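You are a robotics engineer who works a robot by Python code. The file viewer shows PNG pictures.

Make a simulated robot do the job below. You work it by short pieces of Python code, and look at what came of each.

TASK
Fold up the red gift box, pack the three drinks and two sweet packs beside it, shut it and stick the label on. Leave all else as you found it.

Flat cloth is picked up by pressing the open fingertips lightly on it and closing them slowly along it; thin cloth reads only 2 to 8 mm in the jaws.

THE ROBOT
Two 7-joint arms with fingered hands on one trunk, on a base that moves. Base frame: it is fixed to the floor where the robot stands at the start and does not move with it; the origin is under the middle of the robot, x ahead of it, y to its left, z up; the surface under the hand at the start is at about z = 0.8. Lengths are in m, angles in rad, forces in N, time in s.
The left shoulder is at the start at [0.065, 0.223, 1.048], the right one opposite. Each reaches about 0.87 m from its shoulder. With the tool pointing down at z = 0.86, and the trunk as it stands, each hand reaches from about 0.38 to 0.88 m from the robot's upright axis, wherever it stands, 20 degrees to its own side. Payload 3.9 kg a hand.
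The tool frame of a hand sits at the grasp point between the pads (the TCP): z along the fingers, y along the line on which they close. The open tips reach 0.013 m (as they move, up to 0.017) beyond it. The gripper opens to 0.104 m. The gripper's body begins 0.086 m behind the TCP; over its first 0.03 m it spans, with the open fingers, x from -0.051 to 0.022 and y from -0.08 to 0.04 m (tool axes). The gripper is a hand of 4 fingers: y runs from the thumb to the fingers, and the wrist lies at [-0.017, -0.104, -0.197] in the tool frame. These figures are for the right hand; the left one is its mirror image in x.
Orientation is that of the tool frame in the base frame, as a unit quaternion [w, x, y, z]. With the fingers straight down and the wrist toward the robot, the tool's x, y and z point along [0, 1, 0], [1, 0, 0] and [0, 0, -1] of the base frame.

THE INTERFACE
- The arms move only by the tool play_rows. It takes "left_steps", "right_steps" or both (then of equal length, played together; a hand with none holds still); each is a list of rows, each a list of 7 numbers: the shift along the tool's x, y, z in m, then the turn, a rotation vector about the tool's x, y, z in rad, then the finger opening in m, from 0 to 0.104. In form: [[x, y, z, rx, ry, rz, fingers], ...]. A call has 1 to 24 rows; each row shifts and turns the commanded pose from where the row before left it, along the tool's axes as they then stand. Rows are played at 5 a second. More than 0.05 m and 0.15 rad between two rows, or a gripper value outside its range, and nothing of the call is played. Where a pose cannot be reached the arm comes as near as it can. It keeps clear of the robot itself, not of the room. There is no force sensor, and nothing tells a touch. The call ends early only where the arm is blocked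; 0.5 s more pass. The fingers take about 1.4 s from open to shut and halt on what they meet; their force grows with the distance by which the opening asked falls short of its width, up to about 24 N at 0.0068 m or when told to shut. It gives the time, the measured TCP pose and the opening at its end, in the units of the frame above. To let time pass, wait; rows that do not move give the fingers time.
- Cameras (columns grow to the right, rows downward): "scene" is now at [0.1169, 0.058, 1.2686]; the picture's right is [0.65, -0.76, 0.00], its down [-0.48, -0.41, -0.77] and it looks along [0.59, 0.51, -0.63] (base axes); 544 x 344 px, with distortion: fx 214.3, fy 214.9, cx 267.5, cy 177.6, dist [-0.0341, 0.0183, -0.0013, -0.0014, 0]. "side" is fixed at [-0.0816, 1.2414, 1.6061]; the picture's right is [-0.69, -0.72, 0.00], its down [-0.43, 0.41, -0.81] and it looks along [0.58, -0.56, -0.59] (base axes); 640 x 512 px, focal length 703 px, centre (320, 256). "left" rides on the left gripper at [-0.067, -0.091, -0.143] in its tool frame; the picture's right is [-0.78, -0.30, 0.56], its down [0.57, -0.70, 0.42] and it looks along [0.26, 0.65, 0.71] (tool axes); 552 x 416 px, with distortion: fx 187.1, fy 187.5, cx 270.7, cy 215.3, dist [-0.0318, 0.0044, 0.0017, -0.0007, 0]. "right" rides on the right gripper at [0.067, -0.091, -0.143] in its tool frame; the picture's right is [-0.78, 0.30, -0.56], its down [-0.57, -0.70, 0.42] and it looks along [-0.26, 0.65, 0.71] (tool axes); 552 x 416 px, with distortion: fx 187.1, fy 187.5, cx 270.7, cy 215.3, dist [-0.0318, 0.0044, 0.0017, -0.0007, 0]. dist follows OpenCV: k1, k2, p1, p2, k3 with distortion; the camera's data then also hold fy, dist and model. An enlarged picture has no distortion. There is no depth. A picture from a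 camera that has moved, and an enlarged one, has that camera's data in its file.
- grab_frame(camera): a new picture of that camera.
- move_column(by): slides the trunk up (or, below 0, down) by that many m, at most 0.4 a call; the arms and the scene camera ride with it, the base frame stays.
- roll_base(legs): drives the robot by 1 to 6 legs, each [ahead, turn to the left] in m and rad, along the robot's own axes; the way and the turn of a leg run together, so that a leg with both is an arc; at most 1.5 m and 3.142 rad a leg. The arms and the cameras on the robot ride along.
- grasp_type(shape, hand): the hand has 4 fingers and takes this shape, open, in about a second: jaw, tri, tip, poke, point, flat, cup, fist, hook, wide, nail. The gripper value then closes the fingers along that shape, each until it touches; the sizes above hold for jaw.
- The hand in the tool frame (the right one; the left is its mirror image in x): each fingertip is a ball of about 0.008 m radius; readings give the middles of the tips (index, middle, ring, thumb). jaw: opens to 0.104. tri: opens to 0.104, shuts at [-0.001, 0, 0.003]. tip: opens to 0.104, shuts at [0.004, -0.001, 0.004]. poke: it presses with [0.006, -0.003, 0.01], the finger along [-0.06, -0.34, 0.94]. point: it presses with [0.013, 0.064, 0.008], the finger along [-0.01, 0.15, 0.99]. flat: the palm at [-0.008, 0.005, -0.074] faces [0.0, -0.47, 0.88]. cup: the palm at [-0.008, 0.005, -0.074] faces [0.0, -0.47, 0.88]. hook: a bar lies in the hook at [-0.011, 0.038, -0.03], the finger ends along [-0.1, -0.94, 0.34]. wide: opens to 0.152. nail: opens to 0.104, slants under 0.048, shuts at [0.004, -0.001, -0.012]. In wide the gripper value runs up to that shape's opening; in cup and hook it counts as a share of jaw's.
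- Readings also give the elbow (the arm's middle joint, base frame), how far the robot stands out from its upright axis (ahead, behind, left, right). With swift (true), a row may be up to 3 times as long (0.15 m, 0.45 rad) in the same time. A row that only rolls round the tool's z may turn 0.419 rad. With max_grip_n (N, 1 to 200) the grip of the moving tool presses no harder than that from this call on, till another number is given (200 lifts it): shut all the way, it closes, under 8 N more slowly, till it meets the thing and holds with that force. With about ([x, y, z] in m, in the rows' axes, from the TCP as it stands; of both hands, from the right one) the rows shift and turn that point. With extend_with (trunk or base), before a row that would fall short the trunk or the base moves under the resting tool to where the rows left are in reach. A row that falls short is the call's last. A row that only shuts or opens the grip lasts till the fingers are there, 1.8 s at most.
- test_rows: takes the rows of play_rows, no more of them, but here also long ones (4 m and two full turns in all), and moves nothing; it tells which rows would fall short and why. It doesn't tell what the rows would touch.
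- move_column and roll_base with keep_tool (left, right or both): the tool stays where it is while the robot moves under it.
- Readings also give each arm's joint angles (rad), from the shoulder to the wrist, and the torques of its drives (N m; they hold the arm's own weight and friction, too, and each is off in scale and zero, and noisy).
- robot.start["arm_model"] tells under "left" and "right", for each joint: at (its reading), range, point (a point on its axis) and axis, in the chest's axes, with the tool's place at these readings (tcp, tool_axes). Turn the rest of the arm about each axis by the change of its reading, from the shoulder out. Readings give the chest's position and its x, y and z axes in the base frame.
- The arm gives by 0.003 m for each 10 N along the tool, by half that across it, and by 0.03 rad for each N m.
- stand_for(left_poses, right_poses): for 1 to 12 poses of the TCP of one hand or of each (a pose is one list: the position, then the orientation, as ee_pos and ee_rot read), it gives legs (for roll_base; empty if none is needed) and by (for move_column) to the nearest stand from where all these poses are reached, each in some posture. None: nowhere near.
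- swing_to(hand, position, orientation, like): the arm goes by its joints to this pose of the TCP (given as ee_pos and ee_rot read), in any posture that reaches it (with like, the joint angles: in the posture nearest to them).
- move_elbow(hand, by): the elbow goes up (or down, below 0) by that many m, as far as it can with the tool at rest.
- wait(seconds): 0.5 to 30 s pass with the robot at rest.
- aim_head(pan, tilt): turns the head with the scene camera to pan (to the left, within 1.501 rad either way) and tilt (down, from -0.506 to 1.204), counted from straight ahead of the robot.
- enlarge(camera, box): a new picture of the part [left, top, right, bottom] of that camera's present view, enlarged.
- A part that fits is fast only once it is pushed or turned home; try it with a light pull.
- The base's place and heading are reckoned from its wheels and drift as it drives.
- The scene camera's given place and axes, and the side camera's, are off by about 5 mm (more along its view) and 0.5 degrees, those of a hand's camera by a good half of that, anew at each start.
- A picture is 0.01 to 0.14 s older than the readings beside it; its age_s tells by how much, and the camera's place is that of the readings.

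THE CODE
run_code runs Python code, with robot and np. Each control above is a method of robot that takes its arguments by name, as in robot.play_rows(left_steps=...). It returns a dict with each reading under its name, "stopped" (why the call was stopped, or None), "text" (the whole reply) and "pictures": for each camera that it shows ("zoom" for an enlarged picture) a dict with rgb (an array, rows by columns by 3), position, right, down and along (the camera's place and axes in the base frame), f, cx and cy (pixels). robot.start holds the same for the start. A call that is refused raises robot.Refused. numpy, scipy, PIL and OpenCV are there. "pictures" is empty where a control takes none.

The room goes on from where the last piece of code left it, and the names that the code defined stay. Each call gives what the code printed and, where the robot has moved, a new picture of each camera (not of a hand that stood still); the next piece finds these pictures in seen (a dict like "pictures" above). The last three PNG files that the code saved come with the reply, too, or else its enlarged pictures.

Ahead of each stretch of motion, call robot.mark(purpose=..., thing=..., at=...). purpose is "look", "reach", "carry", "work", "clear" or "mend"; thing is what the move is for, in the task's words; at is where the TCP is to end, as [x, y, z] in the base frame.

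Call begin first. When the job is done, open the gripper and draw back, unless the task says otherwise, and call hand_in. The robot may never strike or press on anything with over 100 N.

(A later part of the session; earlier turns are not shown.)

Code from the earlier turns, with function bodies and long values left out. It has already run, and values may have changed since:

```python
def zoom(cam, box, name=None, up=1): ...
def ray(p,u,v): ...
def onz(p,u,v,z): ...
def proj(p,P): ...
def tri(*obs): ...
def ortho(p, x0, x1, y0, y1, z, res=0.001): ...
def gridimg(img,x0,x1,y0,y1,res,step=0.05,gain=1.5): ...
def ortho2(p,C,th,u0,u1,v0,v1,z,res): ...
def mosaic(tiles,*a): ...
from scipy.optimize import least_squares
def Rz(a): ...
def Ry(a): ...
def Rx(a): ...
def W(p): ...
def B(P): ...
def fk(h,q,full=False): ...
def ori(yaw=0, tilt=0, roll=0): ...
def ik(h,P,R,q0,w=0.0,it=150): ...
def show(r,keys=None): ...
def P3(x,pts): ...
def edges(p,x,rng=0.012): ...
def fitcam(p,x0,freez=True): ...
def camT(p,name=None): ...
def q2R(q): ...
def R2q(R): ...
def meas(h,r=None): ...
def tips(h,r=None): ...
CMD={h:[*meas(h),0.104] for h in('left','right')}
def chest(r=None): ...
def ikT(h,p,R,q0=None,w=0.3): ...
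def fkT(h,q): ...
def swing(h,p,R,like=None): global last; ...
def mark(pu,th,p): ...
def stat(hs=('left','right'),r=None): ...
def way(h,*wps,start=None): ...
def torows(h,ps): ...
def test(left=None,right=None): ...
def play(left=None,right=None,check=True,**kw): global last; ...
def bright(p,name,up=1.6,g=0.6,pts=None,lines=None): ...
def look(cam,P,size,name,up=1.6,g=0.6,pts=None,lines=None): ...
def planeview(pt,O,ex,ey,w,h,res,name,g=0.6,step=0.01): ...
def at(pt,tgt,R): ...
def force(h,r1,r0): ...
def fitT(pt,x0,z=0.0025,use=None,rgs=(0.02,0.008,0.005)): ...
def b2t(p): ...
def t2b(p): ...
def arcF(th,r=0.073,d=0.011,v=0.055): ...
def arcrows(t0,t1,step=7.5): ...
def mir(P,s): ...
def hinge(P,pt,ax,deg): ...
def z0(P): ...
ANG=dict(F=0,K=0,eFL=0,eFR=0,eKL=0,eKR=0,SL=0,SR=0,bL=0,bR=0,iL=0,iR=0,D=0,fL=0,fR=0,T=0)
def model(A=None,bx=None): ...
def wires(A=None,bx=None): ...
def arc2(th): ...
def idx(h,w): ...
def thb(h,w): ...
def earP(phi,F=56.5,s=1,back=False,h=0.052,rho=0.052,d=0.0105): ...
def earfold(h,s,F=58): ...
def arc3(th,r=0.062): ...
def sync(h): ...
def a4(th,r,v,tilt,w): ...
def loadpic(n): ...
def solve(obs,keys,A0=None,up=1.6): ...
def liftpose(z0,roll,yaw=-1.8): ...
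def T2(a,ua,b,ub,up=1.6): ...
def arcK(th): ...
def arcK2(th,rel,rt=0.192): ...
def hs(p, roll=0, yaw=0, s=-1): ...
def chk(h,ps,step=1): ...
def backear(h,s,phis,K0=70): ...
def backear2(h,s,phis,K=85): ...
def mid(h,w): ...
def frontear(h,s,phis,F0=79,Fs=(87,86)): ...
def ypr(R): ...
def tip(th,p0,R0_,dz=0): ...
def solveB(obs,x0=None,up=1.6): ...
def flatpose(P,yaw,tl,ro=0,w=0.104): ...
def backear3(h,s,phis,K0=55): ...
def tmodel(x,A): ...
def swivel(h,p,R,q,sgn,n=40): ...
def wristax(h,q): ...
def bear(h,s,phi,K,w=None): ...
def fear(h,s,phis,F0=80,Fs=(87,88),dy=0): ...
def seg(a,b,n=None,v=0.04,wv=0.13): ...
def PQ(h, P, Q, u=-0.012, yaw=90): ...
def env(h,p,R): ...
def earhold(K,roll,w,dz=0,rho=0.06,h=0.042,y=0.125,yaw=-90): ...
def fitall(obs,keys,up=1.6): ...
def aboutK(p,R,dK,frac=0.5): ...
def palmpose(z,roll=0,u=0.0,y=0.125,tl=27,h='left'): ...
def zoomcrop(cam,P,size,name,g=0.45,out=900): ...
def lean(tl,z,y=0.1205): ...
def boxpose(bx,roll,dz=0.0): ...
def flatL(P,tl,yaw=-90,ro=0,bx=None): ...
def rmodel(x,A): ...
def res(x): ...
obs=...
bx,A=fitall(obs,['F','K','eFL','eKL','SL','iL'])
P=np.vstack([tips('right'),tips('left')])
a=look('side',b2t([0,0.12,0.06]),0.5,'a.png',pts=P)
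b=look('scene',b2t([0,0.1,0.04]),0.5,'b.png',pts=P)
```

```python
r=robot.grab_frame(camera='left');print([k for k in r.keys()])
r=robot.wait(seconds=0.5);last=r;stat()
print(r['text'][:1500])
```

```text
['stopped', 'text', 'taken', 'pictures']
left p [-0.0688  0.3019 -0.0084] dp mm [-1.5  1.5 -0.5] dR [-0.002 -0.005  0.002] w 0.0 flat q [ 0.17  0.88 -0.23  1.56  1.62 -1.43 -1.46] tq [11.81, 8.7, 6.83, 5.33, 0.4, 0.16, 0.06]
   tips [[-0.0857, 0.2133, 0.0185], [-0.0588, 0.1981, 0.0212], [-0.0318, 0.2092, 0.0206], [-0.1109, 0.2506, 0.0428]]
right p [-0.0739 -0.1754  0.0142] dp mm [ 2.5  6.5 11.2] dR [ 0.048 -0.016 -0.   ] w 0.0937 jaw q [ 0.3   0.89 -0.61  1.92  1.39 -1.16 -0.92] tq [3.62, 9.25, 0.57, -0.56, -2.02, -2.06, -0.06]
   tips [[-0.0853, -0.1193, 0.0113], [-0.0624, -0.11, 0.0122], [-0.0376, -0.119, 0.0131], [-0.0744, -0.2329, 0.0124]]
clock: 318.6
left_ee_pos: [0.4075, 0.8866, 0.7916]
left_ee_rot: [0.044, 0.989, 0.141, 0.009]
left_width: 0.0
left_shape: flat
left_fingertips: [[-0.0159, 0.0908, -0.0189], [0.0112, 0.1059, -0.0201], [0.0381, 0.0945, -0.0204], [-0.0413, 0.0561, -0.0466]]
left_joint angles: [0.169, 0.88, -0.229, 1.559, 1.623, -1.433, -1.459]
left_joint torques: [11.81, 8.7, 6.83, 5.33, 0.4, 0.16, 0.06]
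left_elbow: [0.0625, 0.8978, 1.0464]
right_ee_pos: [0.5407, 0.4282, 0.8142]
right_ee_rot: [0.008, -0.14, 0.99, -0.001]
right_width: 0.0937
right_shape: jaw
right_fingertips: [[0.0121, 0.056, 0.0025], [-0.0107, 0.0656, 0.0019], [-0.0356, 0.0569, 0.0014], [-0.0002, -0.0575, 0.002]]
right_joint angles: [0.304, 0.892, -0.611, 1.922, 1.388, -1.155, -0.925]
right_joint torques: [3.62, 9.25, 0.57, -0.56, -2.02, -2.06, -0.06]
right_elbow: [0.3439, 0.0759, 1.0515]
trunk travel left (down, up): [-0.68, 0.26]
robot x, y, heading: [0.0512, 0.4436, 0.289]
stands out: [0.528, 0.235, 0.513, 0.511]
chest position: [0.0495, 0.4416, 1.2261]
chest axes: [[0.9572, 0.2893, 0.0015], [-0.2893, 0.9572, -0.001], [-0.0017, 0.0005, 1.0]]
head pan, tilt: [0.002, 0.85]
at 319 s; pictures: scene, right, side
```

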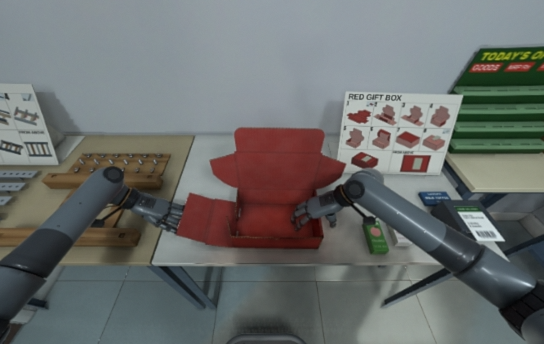

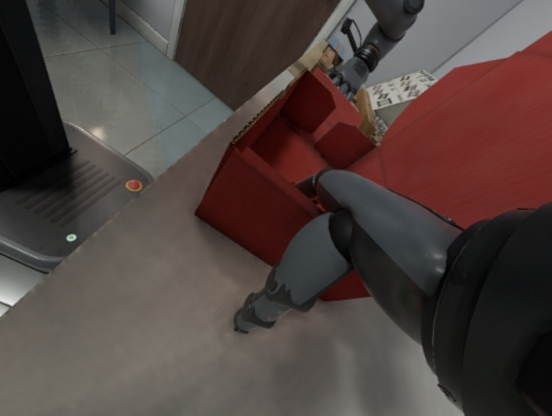

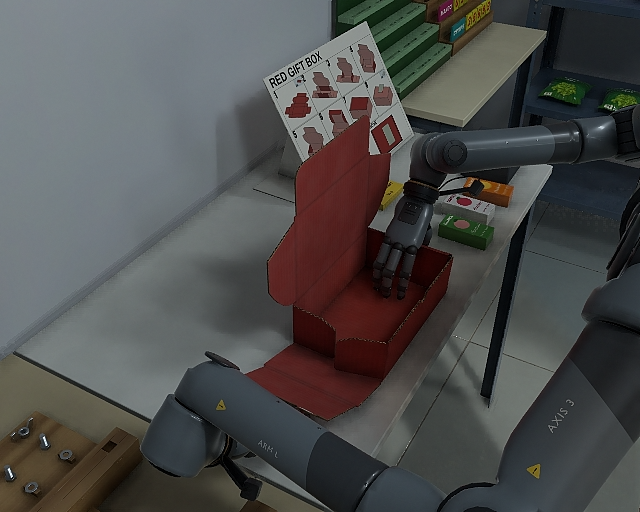

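```python
a=look('side',b2t([0,0.12,0.06]),0.5,'a.png')
obs=[(a,'front',1,(652,460)),(a,'front',0,(636,577)),(a,'back',1,(350,338)),(a,'back',0,(351,457)),(a,'front',2,(856,182)),(a,'back',2,(585,92)),
(a,'earFL',3,(490,455)),(a,'earFL',5,(481,540)),(a,'earKL',3,(483,416)),(a,'outerL',2,(255,528)),(a,'outerL',1,(556,660)),(a,'innerL',1,(464,696))]
bx,A=fitall(obs,['F','K','eFL','eKL','SL','iL'])
BX=list(bx);by=np.degrees(BX[2]);ANG.update(A)
def TP(Q,w,tl,u=-0.038,h='right'):
    # thumb tip at box (u,y,z)
    R=ori(by+90,tl,0);return (at(thb(h,w),b2t([u,Q[0],Q[1]]),R),R,w)
p0,R0_,_=CMD['right']
ps=way('right',(p0+[0.002,0.008,0.05],None,0.1),(p0+[0,0.012,0.105],ori(by+90,0,0),0.104),TP((-0.08,0.108),0.104,2),TP((0.03,0.095),0.104,8),TP((0.056,0.06),0.104,12),TP((0.058,0.03),0.104,13))
chk('right',ps)
for p,R,w in ps[-3:]:print(t2b(p+R@mid('right',w)))
```

```text
[-0.0654 -0.0493 -0.0138] {'F': 86.0, 'K': 91.1, 'eFL': 71.1, 'eKL': 91.2, 'SL': 14.9, 'iL': 18.1} [ 2.1 -4.4 -2.7 -0.  -1.4 -0.7 -1.3  2.   2.4 -0.7 -1.7  2.  -1.6 -2.7  5.5  3.8  1.5  1.2 -1.1 -0.5  0.5  0.7 -2.1 -0.6]
[-0.075 -0.178  0.028] 0.1 [ 0.35  0.94 -0.64  1.96  1.39 -1.18 -0.85] 0.0 elb [-0.36 -0.46  0.26] wr [-0.06  -0.272  0.23 ] ring [-0.042 -0.12   0.025] th [-0.076 -0.237  0.029]
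[-0.074 -0.174  0.053] 0.1 [ 0.39  0.98 -0.64  2.01  1.43 -1.19 -0.8 ] 0.0 elb [-0.35 -0.47  0.28] wr [-0.059 -0.268  0.255] ring [-0.041 -0.116  0.05 ] th [-0.075 -0.233  0.054]
[-0.075 -0.172  0.08 ] 0.102 [ 0.41  1.03 -0.61  2.05  1.5  -1.19 -0.78] 0.0 elb [-0.35 -0.47  0.29] wr [-0.06  -0.271  0.28 ] ring [-0.042 -0.113  0.079] th [-0.076 -0.232  0.08 ]
[-0.076 -0.17   0.108] 0.104 [ 0.43  1.07 -0.58  2.09  1.57 -1.19 -0.76] 0.0 elb [-0.35 -0.48  0.3 ] wr [-0.061 -0.275  0.305] ring [-0.043 -0.11   0.108] th [-0.077 -0.231  0.106]
[-0.085 -0.136  0.11 ] 0.104 [ 0.46  1.03 -0.64  2.14  1.51 -1.16 -0.67] 0.0 elb [-0.34 -0.47  0.3 ] wr [-0.07  -0.243  0.305] ring [-0.052 -0.076  0.11 ] th [-0.086 -0.197  0.106]
[-0.095 -0.102  0.111] 0.104 [ 0.5   0.99 -0.71  2.17  1.44 -1.13 -0.58] 0.0 elb [-0.33 -0.46  0.29] wr [-0.079 -0.211  0.305] ring [-0.061 -0.042  0.112] th [-0.095 -0.163  0.107]
[-0.104 -0.068  0.113] 0.104 [ 0.54  0.94 -0.78  2.19  1.37 -1.11 -0.49] 0.0 elb [-0.31 -0.45  0.29] wr [-0.088 -0.179  0.305] ring [-0.07  -0.008  0.115] th [-0.104 -0.129  0.108]
[-0.103 -0.031  0.11 ] 0.104 [ 0.59  0.85 -0.84  2.15  1.31 -1.08 -0.44] 0.0 elb [-0.3  -0.43  0.28] wr [-0.088 -0.15   0.299] ring [-0.069  0.028  0.115] th [-0.104 -0.092  0.104]
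[-0.103  0.005  0.108] 0.104 [ 0.62  0.77 -0.89  2.11  1.26 -1.04 -0.4 ] 0.0 elb [-0.29 -0.41  0.27] wr [-0.088 -0.12   0.293] ring [-0.069  0.064  0.114] th [-0.103 -0.055  0.099]
[-0.102  0.041  0.106] 0.104 [ 0.65  0.68 -0.94  2.06  1.21 -1.01 -0.36] 0.0 elb [-0.28 -0.39  0.26] wr [-0.087 -0.09   0.286] ring [-0.068  0.1    0.114] th [-0.103 -0.019  0.095]
[-0.102  0.066  0.075] 0.104 [ 0.62  0.61 -0.98  1.97  1.18 -0.91 -0.43] 0.0 elb [-0.28 -0.37  0.24] wr [-0.087 -0.077  0.246] ring [-0.068  0.125  0.088] th [-0.103  0.007  0.06 ]
[-0.102  0.068  0.046] 0.104 [ 0.58  0.59 -1.01  1.91  1.19 -0.85 -0.5 ] 0.0 elb [-0.29 -0.37  0.23] wr [-0.087 -0.078  0.214] ring [-0.068  0.126  0.06 ] th [-0.103  0.009  0.03 ]
[-0.027   0.15    0.1104]
[-0.027   0.1747  0.0837]
[-0.027   0.1762  0.0558]
at 321 s; pictures: a.png
```

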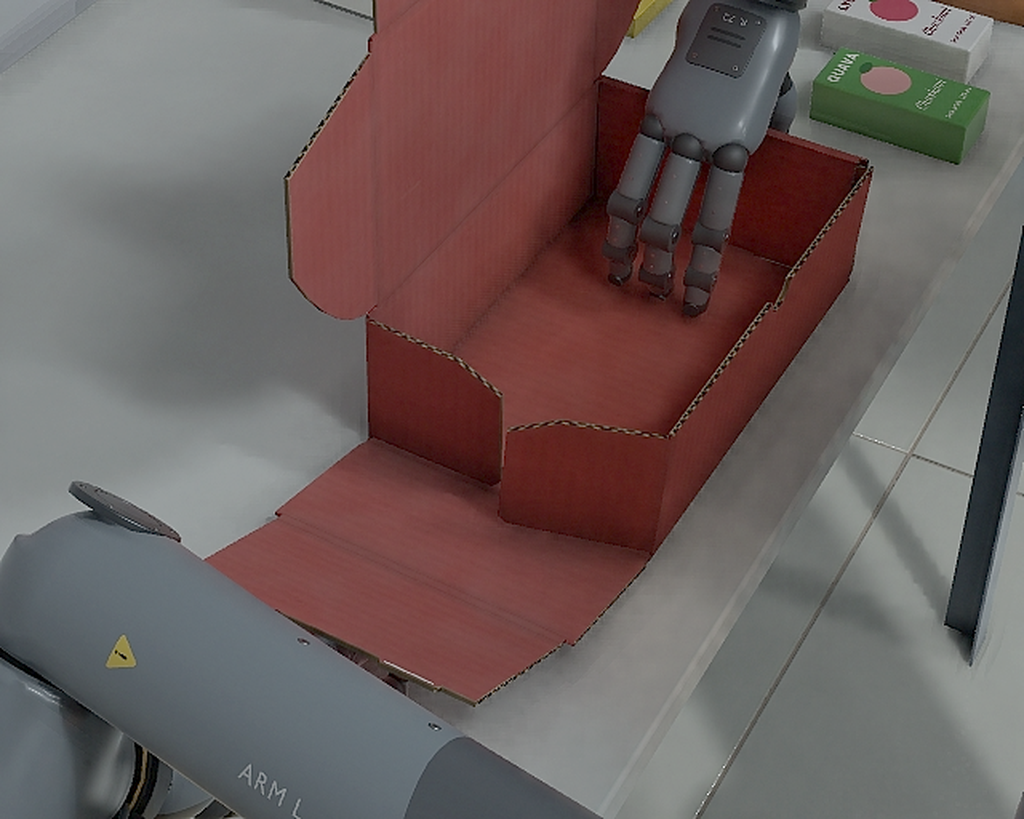

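```python
mark('reach','front-left ear of the red gift box',b2t([-0.038,0.0,0.11]))
ps=way('right',(p0+[0.0,0.003,0.05],None,0.1),(p0+[0,0.006,0.105],ori(by+90,0,0),0.104),TP((-0.08,0.108),0.104,2))
play(right=ps);stat()
a=look('side',b2t([0,0.12,0.06]),0.5,'a.png',lines=wires())
b=look('scene',b2t([0,0.1,0.04]),0.5,'b.png',lines=wires())
```

```text
left p [-0.0674  0.3008 -0.0094] dp mm [-0.1  0.4 -1.5] dR [-0.002 -0.003 -0.   ] w 0.0 flat q [ 0.17  0.88 -0.23  1.56  1.62 -1.43 -1.46] tq [11.53, 8.45, 6.97, 4.85, 0.38, 0.12, 0.03]
   tips [[-0.0842, 0.2104, 0.0198], [-0.0573, 0.197, 0.0193], [-0.0305, 0.208, 0.0195], [-0.1095, 0.2495, 0.0419]]
right p [-0.1024 -0.0648  0.112 ] dp mm [ 1.2  3.  -0.6] dR [0.002 0.001 0.001] w 0.1025 jaw q [ 0.45  0.81 -0.67  2.17  1.29 -1.24 -0.52] tq [10.95, 3.84, 6.43, 5.72, -0.19, 0.7, -0.06]
   tips [[-0.1145, -0.0074, 0.1109], [-0.091, -0.0057, 0.111], [-0.0672, -0.0052, 0.1137], [-0.1025, -0.1246, 0.1091]]
at 323 s; pictures: scene, right, side, a.png, b.png
```

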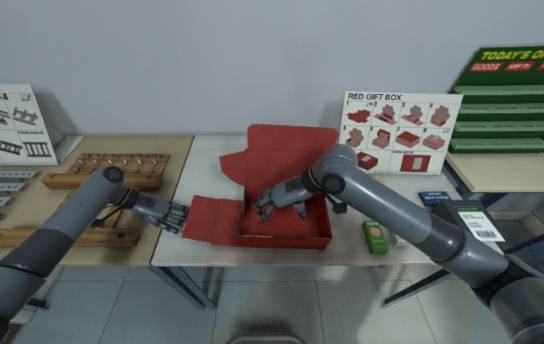

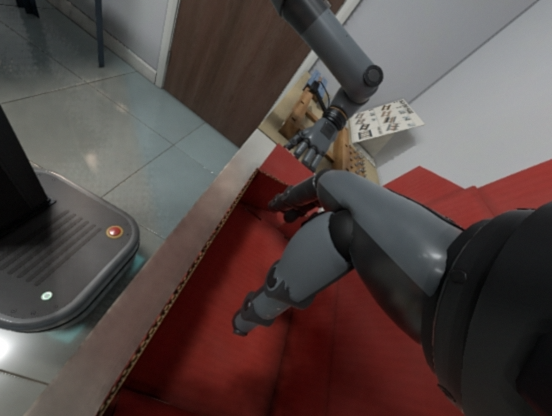

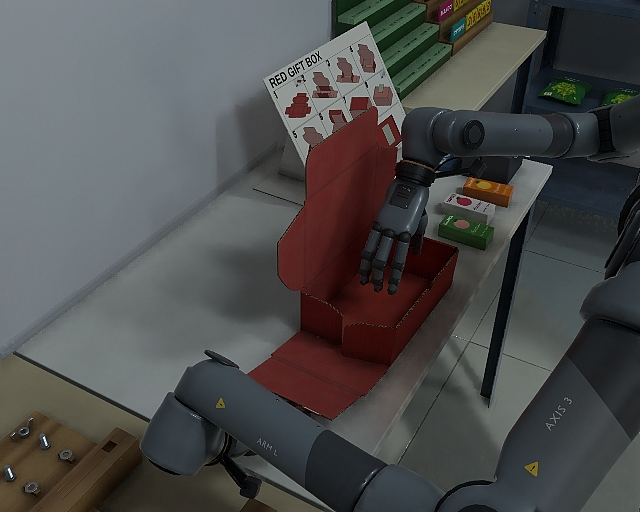

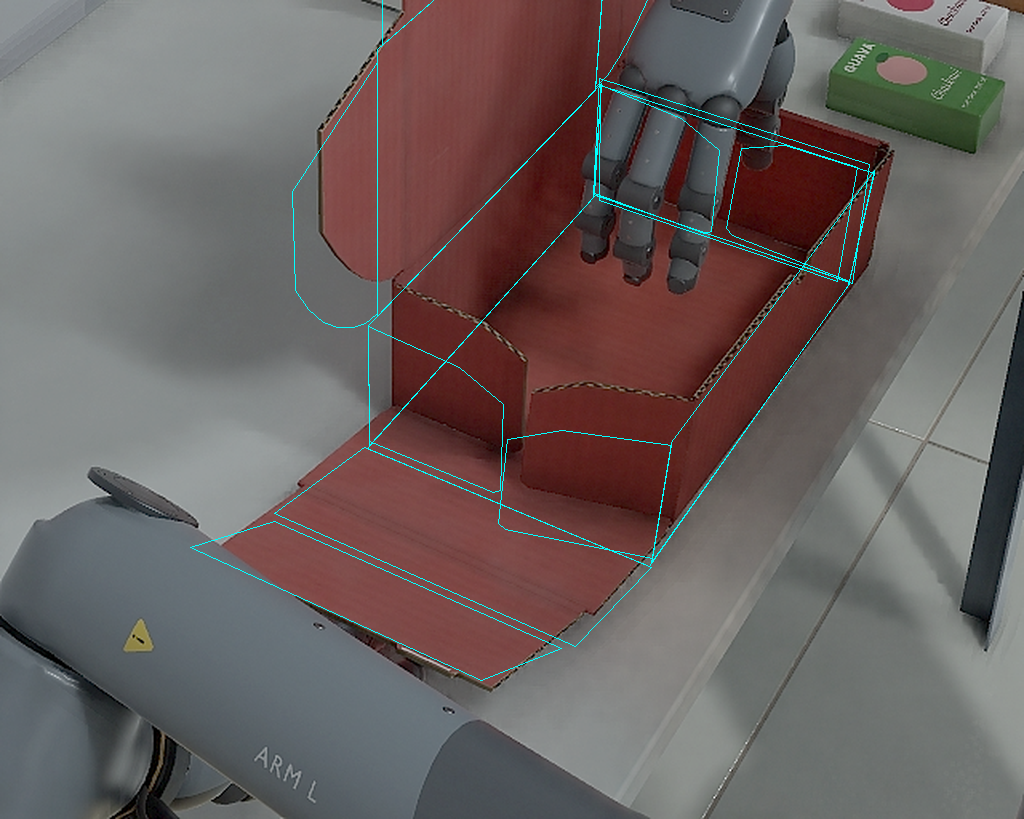

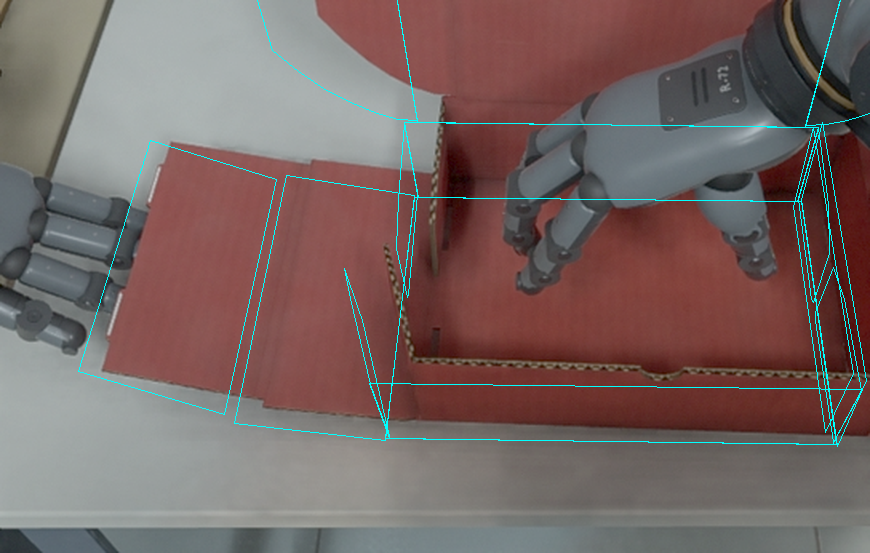

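```python
def modelR(A,bx,ro):
    M=model(A,[0,0,0]);pv=np.array([0,-0.129,0]);Q=Rx(np.radians(ro))
    return {k:(pv+(v-pv)@Q.T)@Rz(bx[2]).T+[bx[0],bx[1],0] for k,v in M.items()}
def fitR(obs,keys,up=1.6):
    def res(x):
        M=modelR(dict(zip(keys,x[4:])),x[:3],x[3]);return np.concatenate([(proj(pt,M[k][i])[0]*up-uv) for pt,k,i,uv in obs])
    s=least_squares(res,[*BX,2,*[ANG[k] for k in keys]],x_scale=[.01,.01,.05,5]+[5]*len(keys));print(np.round(s.x[:4],4),dict(zip(keys,np.round(s.x[4:],1).tolist())),np.round(s.fun,1))
    return list(s.x[:3]),s.x[3],dict(zip(keys,s.x[4:]))
obs=[(a,'front',1,(695,399)),(a,'front',0,(671,520)),(a,'back',1,(395,283)),(a,'back',0,(394,406)),(a,'front',2,(890,150)),(a,'front',3,(867,262)),
(a,'earFL',3,(534,394)),(a,'earFL',5,(523,483)),(a,'earKL',3,(526,360)),(a,'outerL',2,(298,486)),(a,'outerL',1,(595,613)),(a,'innerL',1,(493,687)),
(b,'front',1,(412,360)),(b,'back',1,(443,99)),(b,'innerL',2,(171,143)),(b,'innerL',1,(103,370)),(b,'earFL',3,(387,246)),(b,'outerL',2,(312,160)),(b,'outerL',1,(263,407))]
bx,ro,A=fitR(obs,['F','K','eFL','eKL','SL','iL'])
L=[np.vstack([v,v[:1]]) for v in modelR(A,bx,ro).values()]
a=look('side',b2t([0,0.1,0.06]),0.5,'a.png',lines=L)
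b=look('scene',b2t([0,0.05,0.04]),0.55,'b.png',lines=L)
```

```text
[-0.0664 -0.068  -0.023   2.8562] {'F': 87.2, 'K': 90.6, 'eFL': 72.7, 'eKL': 90.6, 'SL': 8.0, 'iL': 8.8} [-4.5 -6.3 -2.2  1.  -2.8 -4.4 -4.7 -0.8  0.2 -0.3 -2.9  7.  -5.8 -5.7  1.9  1.8 -1.8 -1.7 -4.3 -6.6 -4.  -2.8 -5.5 -6.3 -0.1  8.6 -0.1 10.1  1.3  5.2 -1.3
  7.3 -0.2  7.5  1.7  7.9 -0.   9.1]
at 323 s; pictures: a.png, b.png
```

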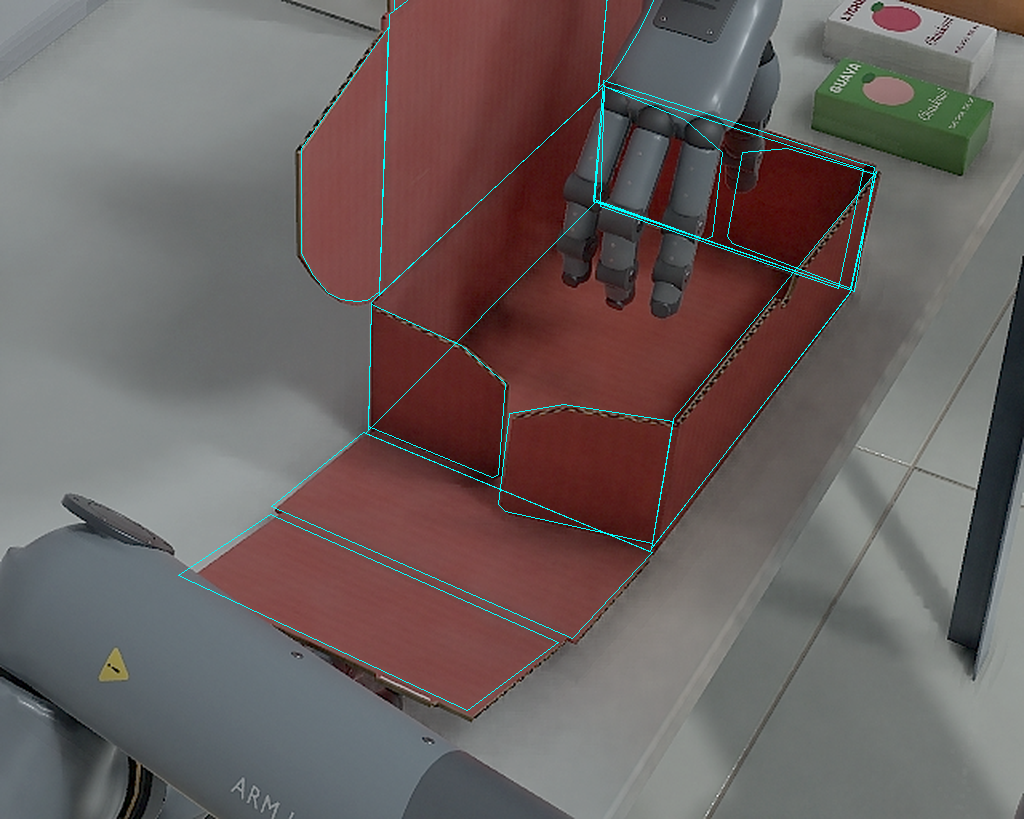

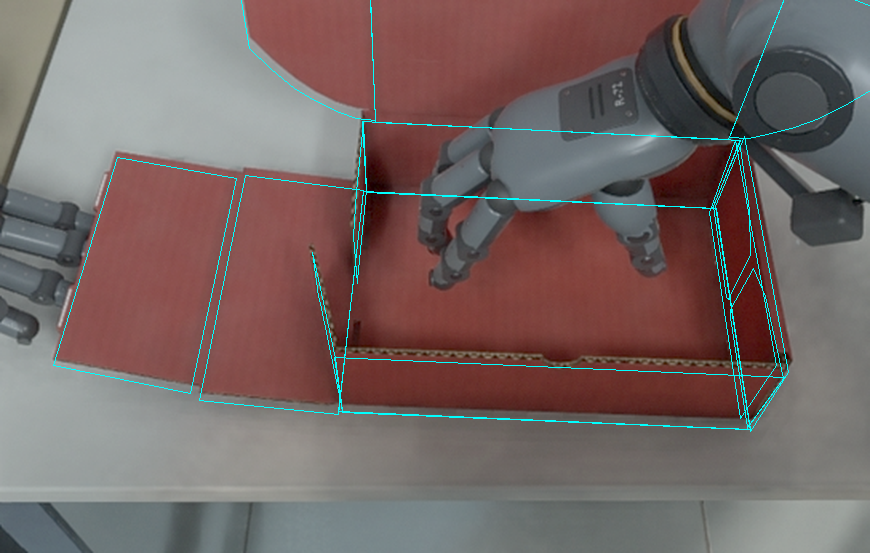

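```python
BX=[-0.0685,-0.0675,-0.021];by=np.degrees(BX[2]);ANG.update(A)
mark('reach','front-left ear of the red gift box',TP((0.058,0.009),0.104,13)[0])
ps=way('right',TP((0.035,0.10),0.104,8),TP((0.057,0.06),0.104,12),TP((0.058,0.028),0.104,13),(*TP((0.058,0.009),0.104,13),2))
r0=last
play(right=ps);stat(['right']);print([np.round(t2b(t),4) for t in tips('right')])
a=look('side',b2t([0,0.12,0.06]),0.45,'a.png',lines=wires())
b=look('scene',b2t([0,0.1,0.04]),0.45,'b.png')
```

```text
right p [-0.1019  0.0509  0.0263] dp mm [2.1 0.7 1.1] dR [ 0.002 -0.001 -0.002] w 0.1021 jaw q [ 0.44  0.53 -0.88  1.88  1.14 -0.94 -0.62] tq [11.9, 0.72, 5.19, 6.67, -0.34, 0.51, 0.04]
   tips [[-0.1135, 0.1076, 0.0361], [-0.0899, 0.109, 0.0366], [-0.0661, 0.1087, 0.0395], [-0.1026, -0.0072, 0.0121]]
[array([-0.0486,  0.1741,  0.0361]), array([-0.0251,  0.176 ,  0.0366]), array([-0.0013,  0.1762,  0.0395]), array([-0.0353,  0.0596,  0.0121])]
at 326 s; pictures: scene, right, side, a.png, b.png
```

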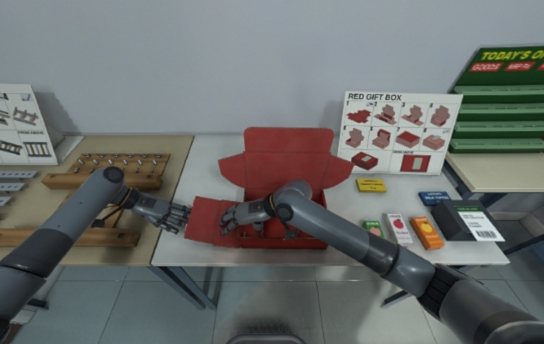

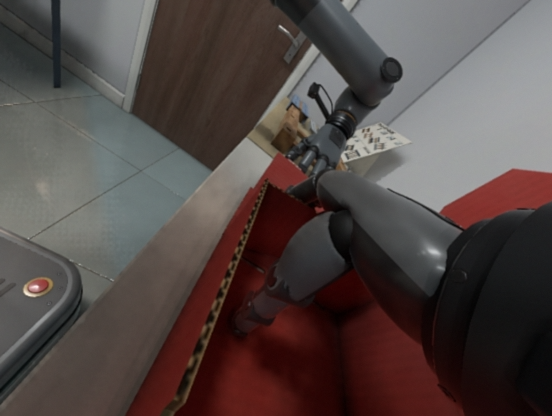

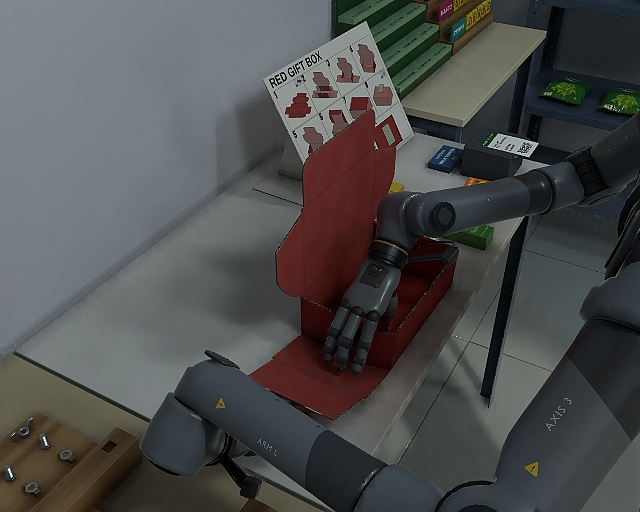

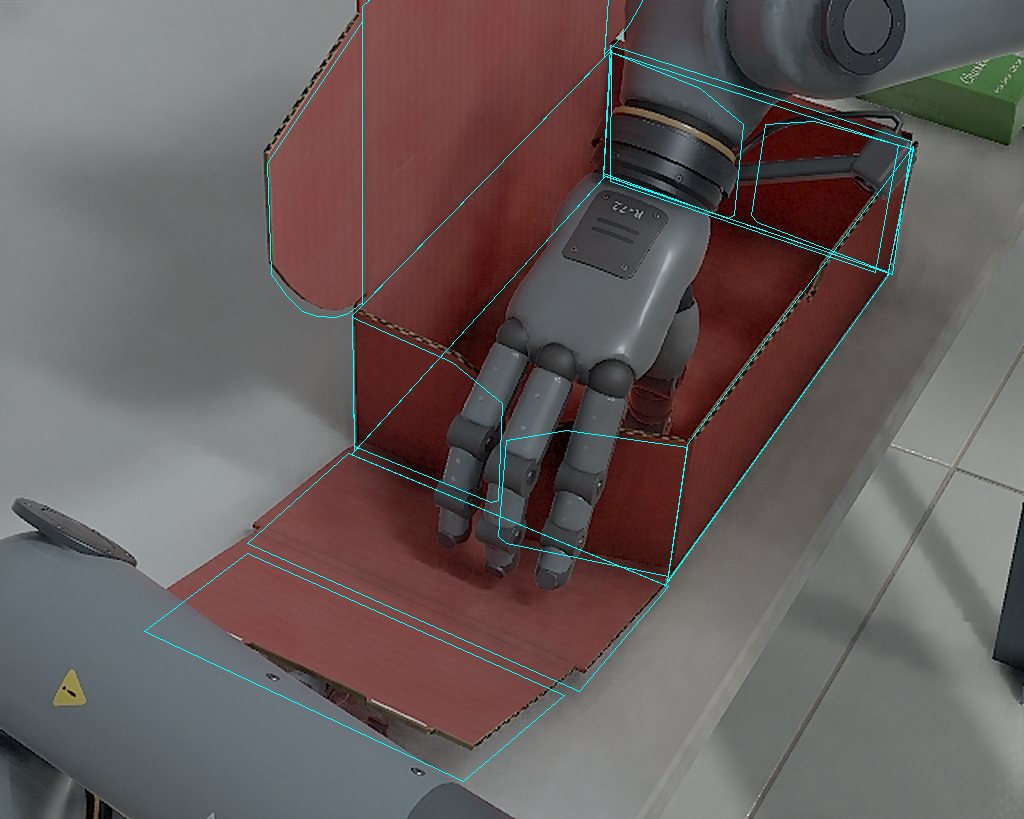

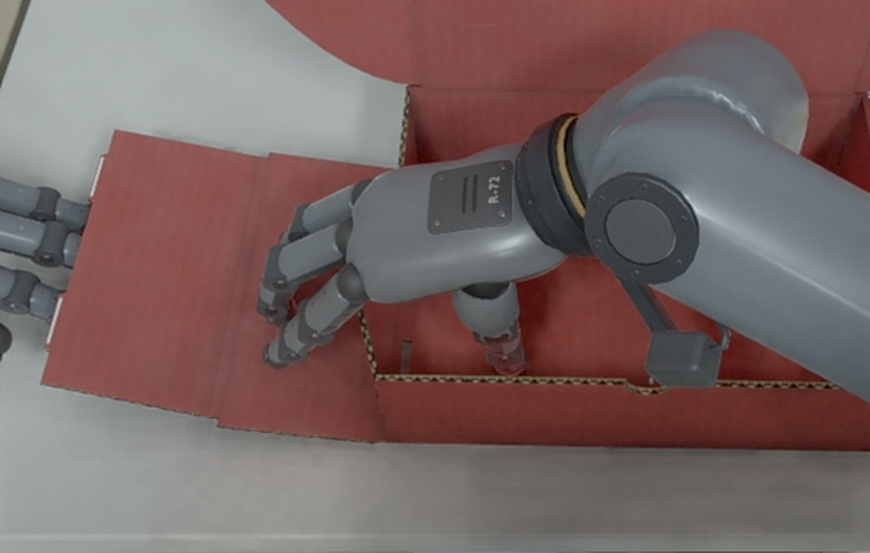

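```python
mark('work','front-left ear of the red gift box',TP((0.058,0.007),0.04,13)[0])
ps=[TP((0.058,0.007),w,13) for w in (0.096,0.086,0.076,0.067,0.059,0.052,0.046,0.041)]
play(right=ps);stat(['right']);print([np.round(t2b(t),4) for t in tips('right')])
a=look('side',b2t([0,0.12,0.06]),0.45,'a.png',lines=wires({'eFL':130,'SL':15}))
b=look('scene',b2t([0,0.1,0.04]),0.45,'b.png')
```

```text
right p [-0.1035  0.022   0.02  ] dp mm [1.2 2.5 3.9] dR [ 0.006 -0.002  0.   ] w 0.0375 jaw q [ 0.4   0.6  -0.85  1.92  1.2  -0.93 -0.68] tq [6.69, 4.7, 3.93, 2.19, -0.95, -1.01, -0.3]
   tips [[-0.1121, 0.0508, 0.0231], [-0.0919, 0.0503, 0.0229], [-0.0708, 0.0491, 0.0256], [-0.1051, 0.0003, 0.0127]]
[array([-0.046 ,  0.1174,  0.0231]), array([-0.0258,  0.1173,  0.0229]), array([-0.0047,  0.1165,  0.0256]), array([-0.038 ,  0.067 ,  0.0127])]
at 328 s; pictures: scene, right, side, a.png, b.png
```

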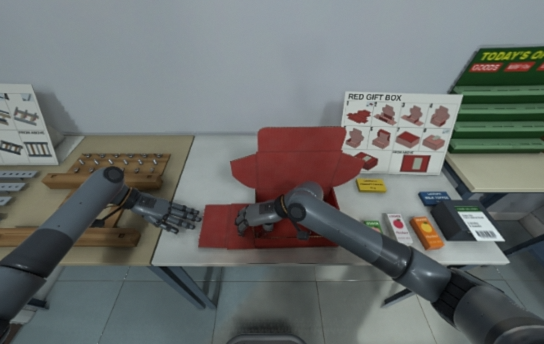

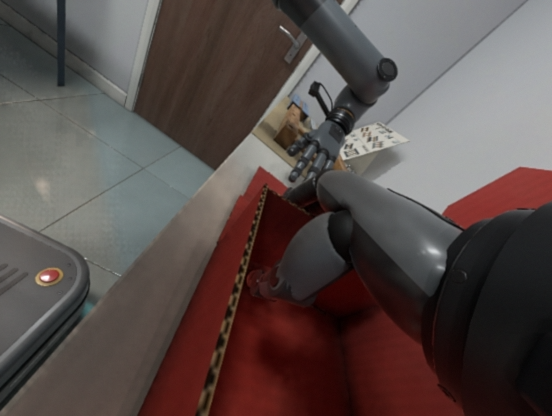

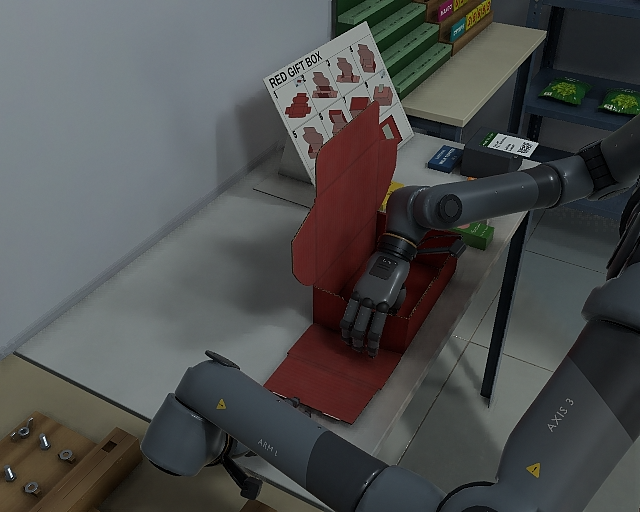

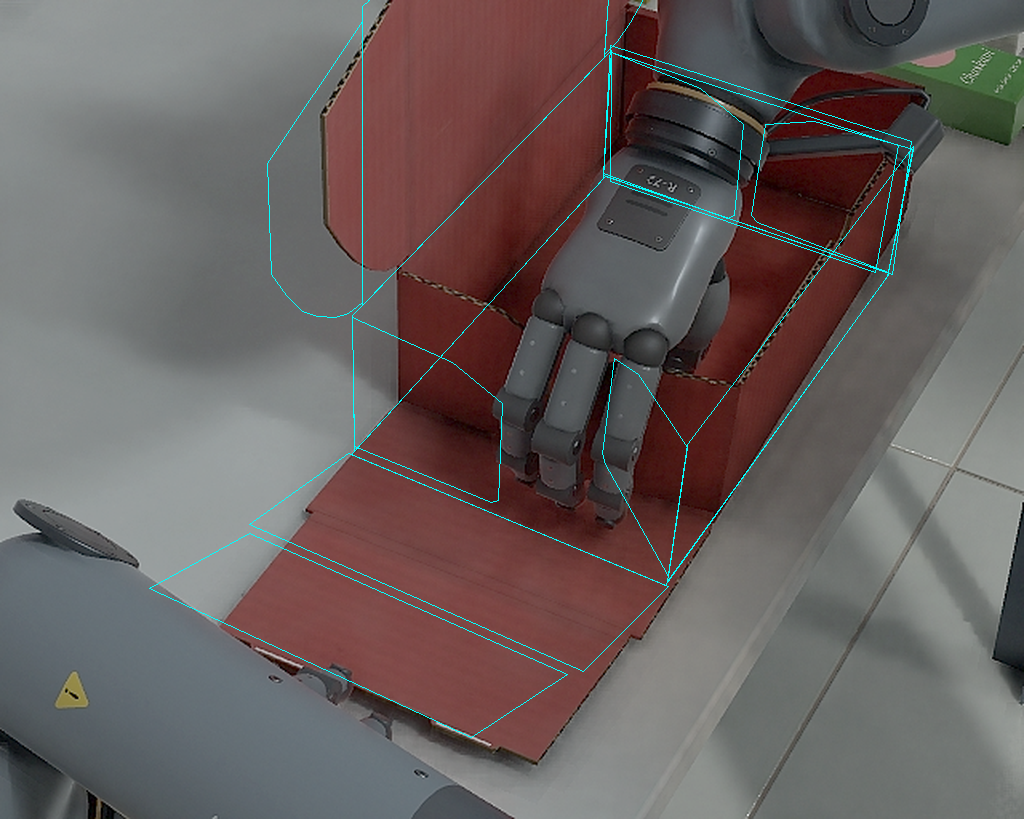

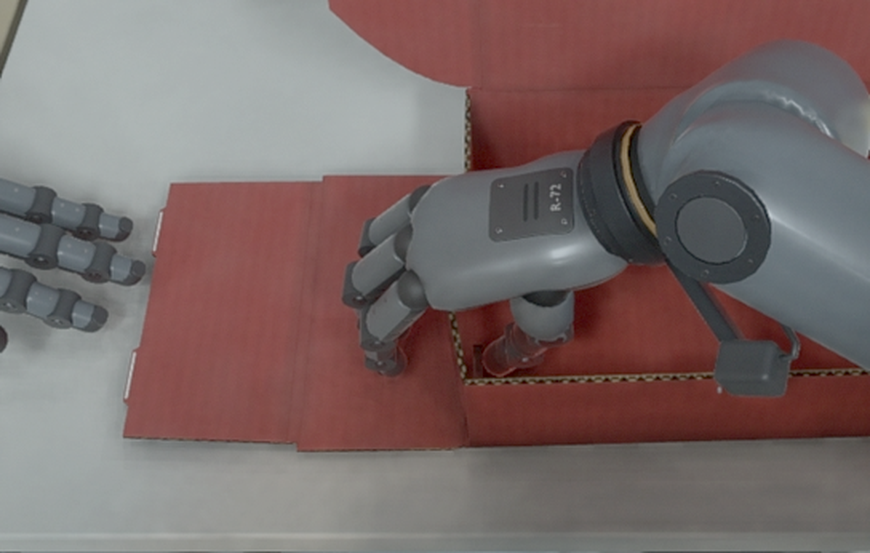

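```python
obs=[(a,'front',1,(741,384)),(a,'front',0,(719,510)),(a,'back',1,(400,270)),(a,'back',0,(399,401)),(a,'back',2,(628,5)),
(a,'outerL',2,(306,512)),(a,'outerL',1,(641,638)),(a,'innerL',1,(537,763)),(a,'innerL',2,(224,622))]
bx,ro,A=fitR(obs,['F','K','SL','iL'])
obs2=obs+[(b,'front',1,(466,381+8)),(b,'back',1,(468,90+8)),(b,'innerL',2,(171,183+8)),(b,'innerL',1,(123,436+8)),(b,'outerL',2,(323,176+8)),(b,'outerL',1,(297,451+8))]
bx,ro,A=fitR(obs2,['F','K','SL','iL'])
L=[np.vstack([v,v[:1]]) for v in modelR(A,bx,ro).values()]
a=look('side',b2t([0,0.08,0.06]),0.5,'a.png',lines=L)
b=look('scene',b2t([0,0.05,0.04]),0.55,'b.png',lines=L)
c=look('left',b2t([0,0.12,0.03]),0.4,'c.png',lines=L)
```

```text
[-0.0615 -0.1171  0.0275 -0.9865] {'F': 85.4, 'K': 90.6, 'SL': 0.8, 'iL': 6.3} [ 0.6 -1.4 -3.4  3.7  1.4 -1.1  3.  -0.1 -0.8 -1.   2.7 -0.9 -0.2  1.   0.7 -5.  -3.7  5.1]
[-0.065  -0.1089  0.0274  0.6818] {'F': 87.4, 'K': 89.7, 'SL': 1.3, 'iL': 4.1} [-2.5 -6.3 -2.8  5.7 -1.3 -5.4  0.6  0.7 -2.2  5.  -1.  -4.2  0.  -0.9 -0.5 -5.8 -8.8  2.8 -0.9  4.9  0.7  5.   1.   2.  -0.7  4.2  2.8  3.8  1.   5.8]
at 328 s; pictures: a.png, b.png, c.png
```

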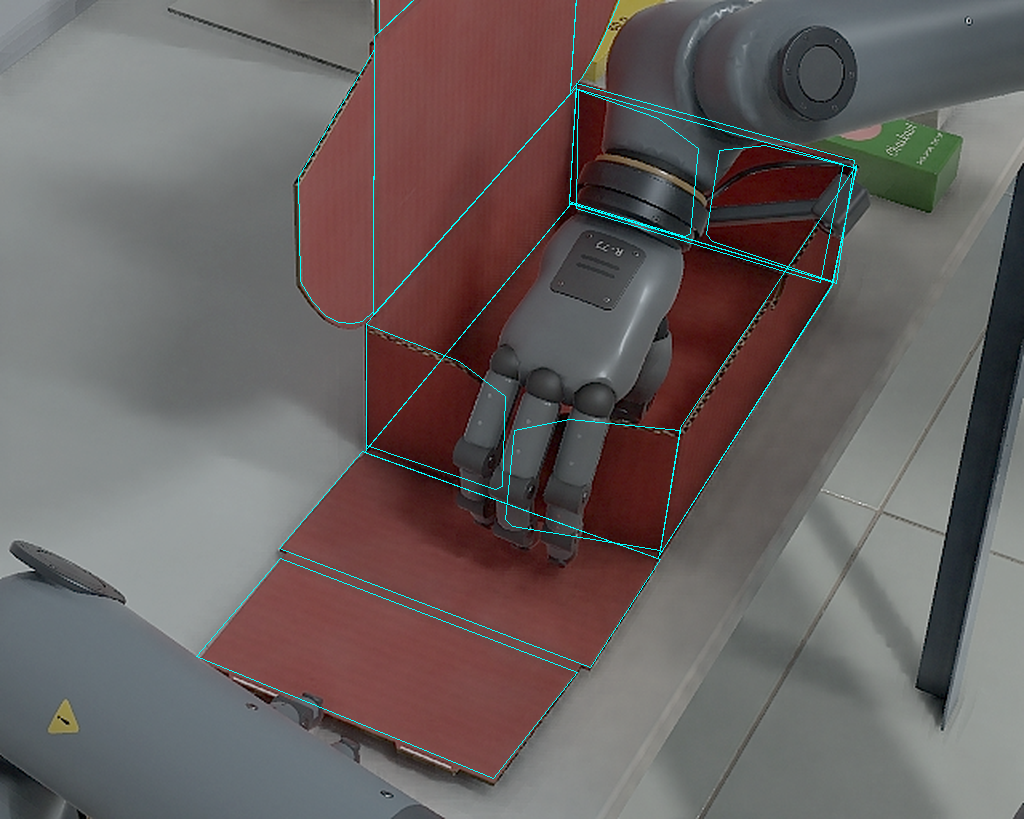

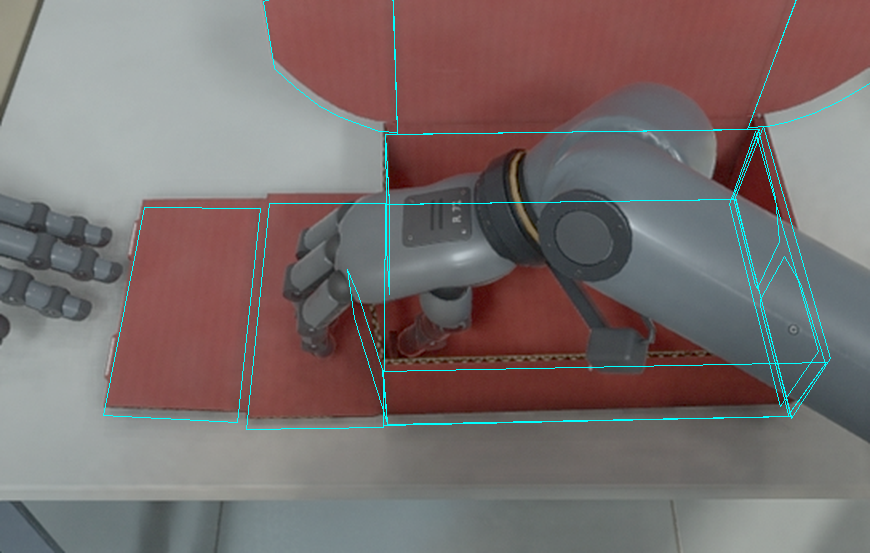

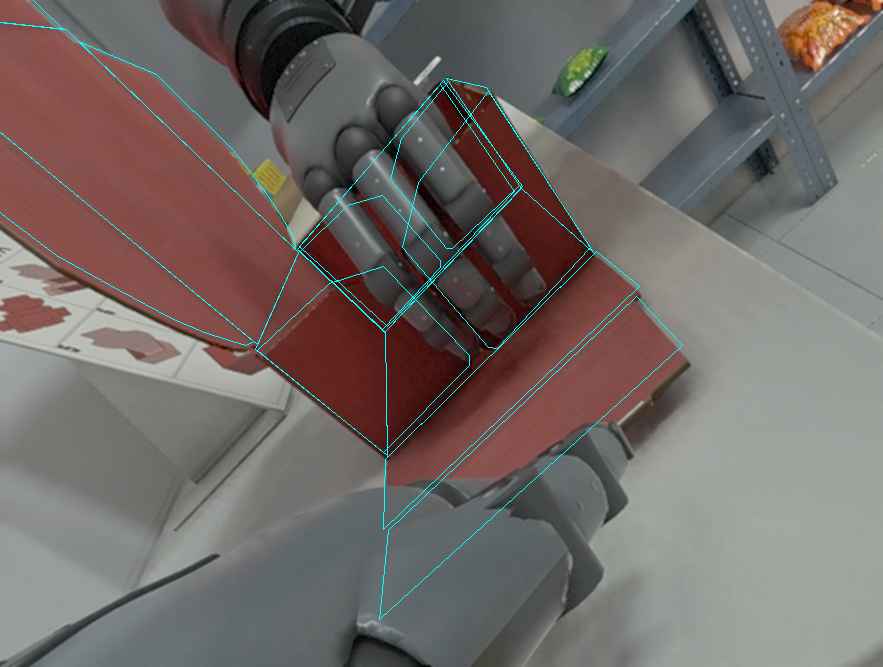

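```python
BX=[-0.066,-0.111,0.0275];by=np.degrees(BX[2]);ANG.update(A);ANG['eFL']=78
mark('mend','left side panel of the red gift box',flatL((-0.03,0.262,0.004),3)[0])
pl=way('left',flatL((-0.005,0.297,0.028),4),flatL((-0.028,0.265,0.024),3),(*flatL((-0.03,0.262,0.004),3),2))
def IP(y,z,w=0.04,tl=10,u=-0.05):
    R=ori(by+90,tl,0);return (at(idx('right',w),b2t([u,y,z]),R),R,w)
r0=last
play(left=pl);stat(['left']);print(force('left',last,r0),[np.round(t2b(t),4) for t in tips('left')])
mark('work','front-left ear of the red gift box',IP(0.111,0.048)[0])
pr=way('right',IP(0.155,0.042),IP(0.14,0.048),(*IP(0.111,0.048),3))
play(right=pr);stat(['right']);print([np.round(t2b(t),4) for t in tips('right')])
a=look('side',b2t([0,0.12,0.06]),0.45,'a.png',lines=wires({'eFL':130}))
b=look('scene',b2t([0,0.1,0.04]),0.45,'b.png')
```

```text
left p [-0.1176  0.254  -0.017 ] dp mm [-0.9 -1.1  3.2] dR [-0.015 -0.004  0.003] w 0.0 flat q [-0.02  0.89 -0.24  1.83  1.53 -1.3  -1.3 ] tq [6.83, 7.12, 5.39, 4.12, -0.23, -0.07, -0.02]
   tips [[-0.1314, 0.1622, 0.0101], [-0.1028, 0.1494, 0.0099], [-0.0769, 0.1616, 0.0092], [-0.1574, 0.1999, 0.0331]]
[0.9 0.8 7.6] [array([-0.0578,  0.2749,  0.0101]), array([-0.0296,  0.2614,  0.0099]), array([-0.0034,  0.2728,  0.0092]), array([-0.0828,  0.3133,  0.0331])]
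right p [-0.1082 -0.0293  0.0465] dp mm [ 1.1 -0.4 -0.4] dR [ 0.004  0.002 -0.006] w 0.0394 jaw q [ 0.39  0.73 -0.78  2.03  1.3  -1.03 -0.71] tq [11.36, 2.75, 6.84, 6.23, -0.27, 0.5, -0.03]
   tips [[-0.1178, -0.002, 0.0482], [-0.0978, -0.0003, 0.0478], [-0.0767, -0.0006, 0.0505], [-0.108, -0.0565, 0.0377]]
[array([-0.0487,  0.1104,  0.0482]), array([-0.0287,  0.1115,  0.0478]), array([-0.0076,  0.1107,  0.0505]), array([-0.0405,  0.0556,  0.0377])]
at 331 s; pictures: scene, right, left, side, a.png, b.png
```

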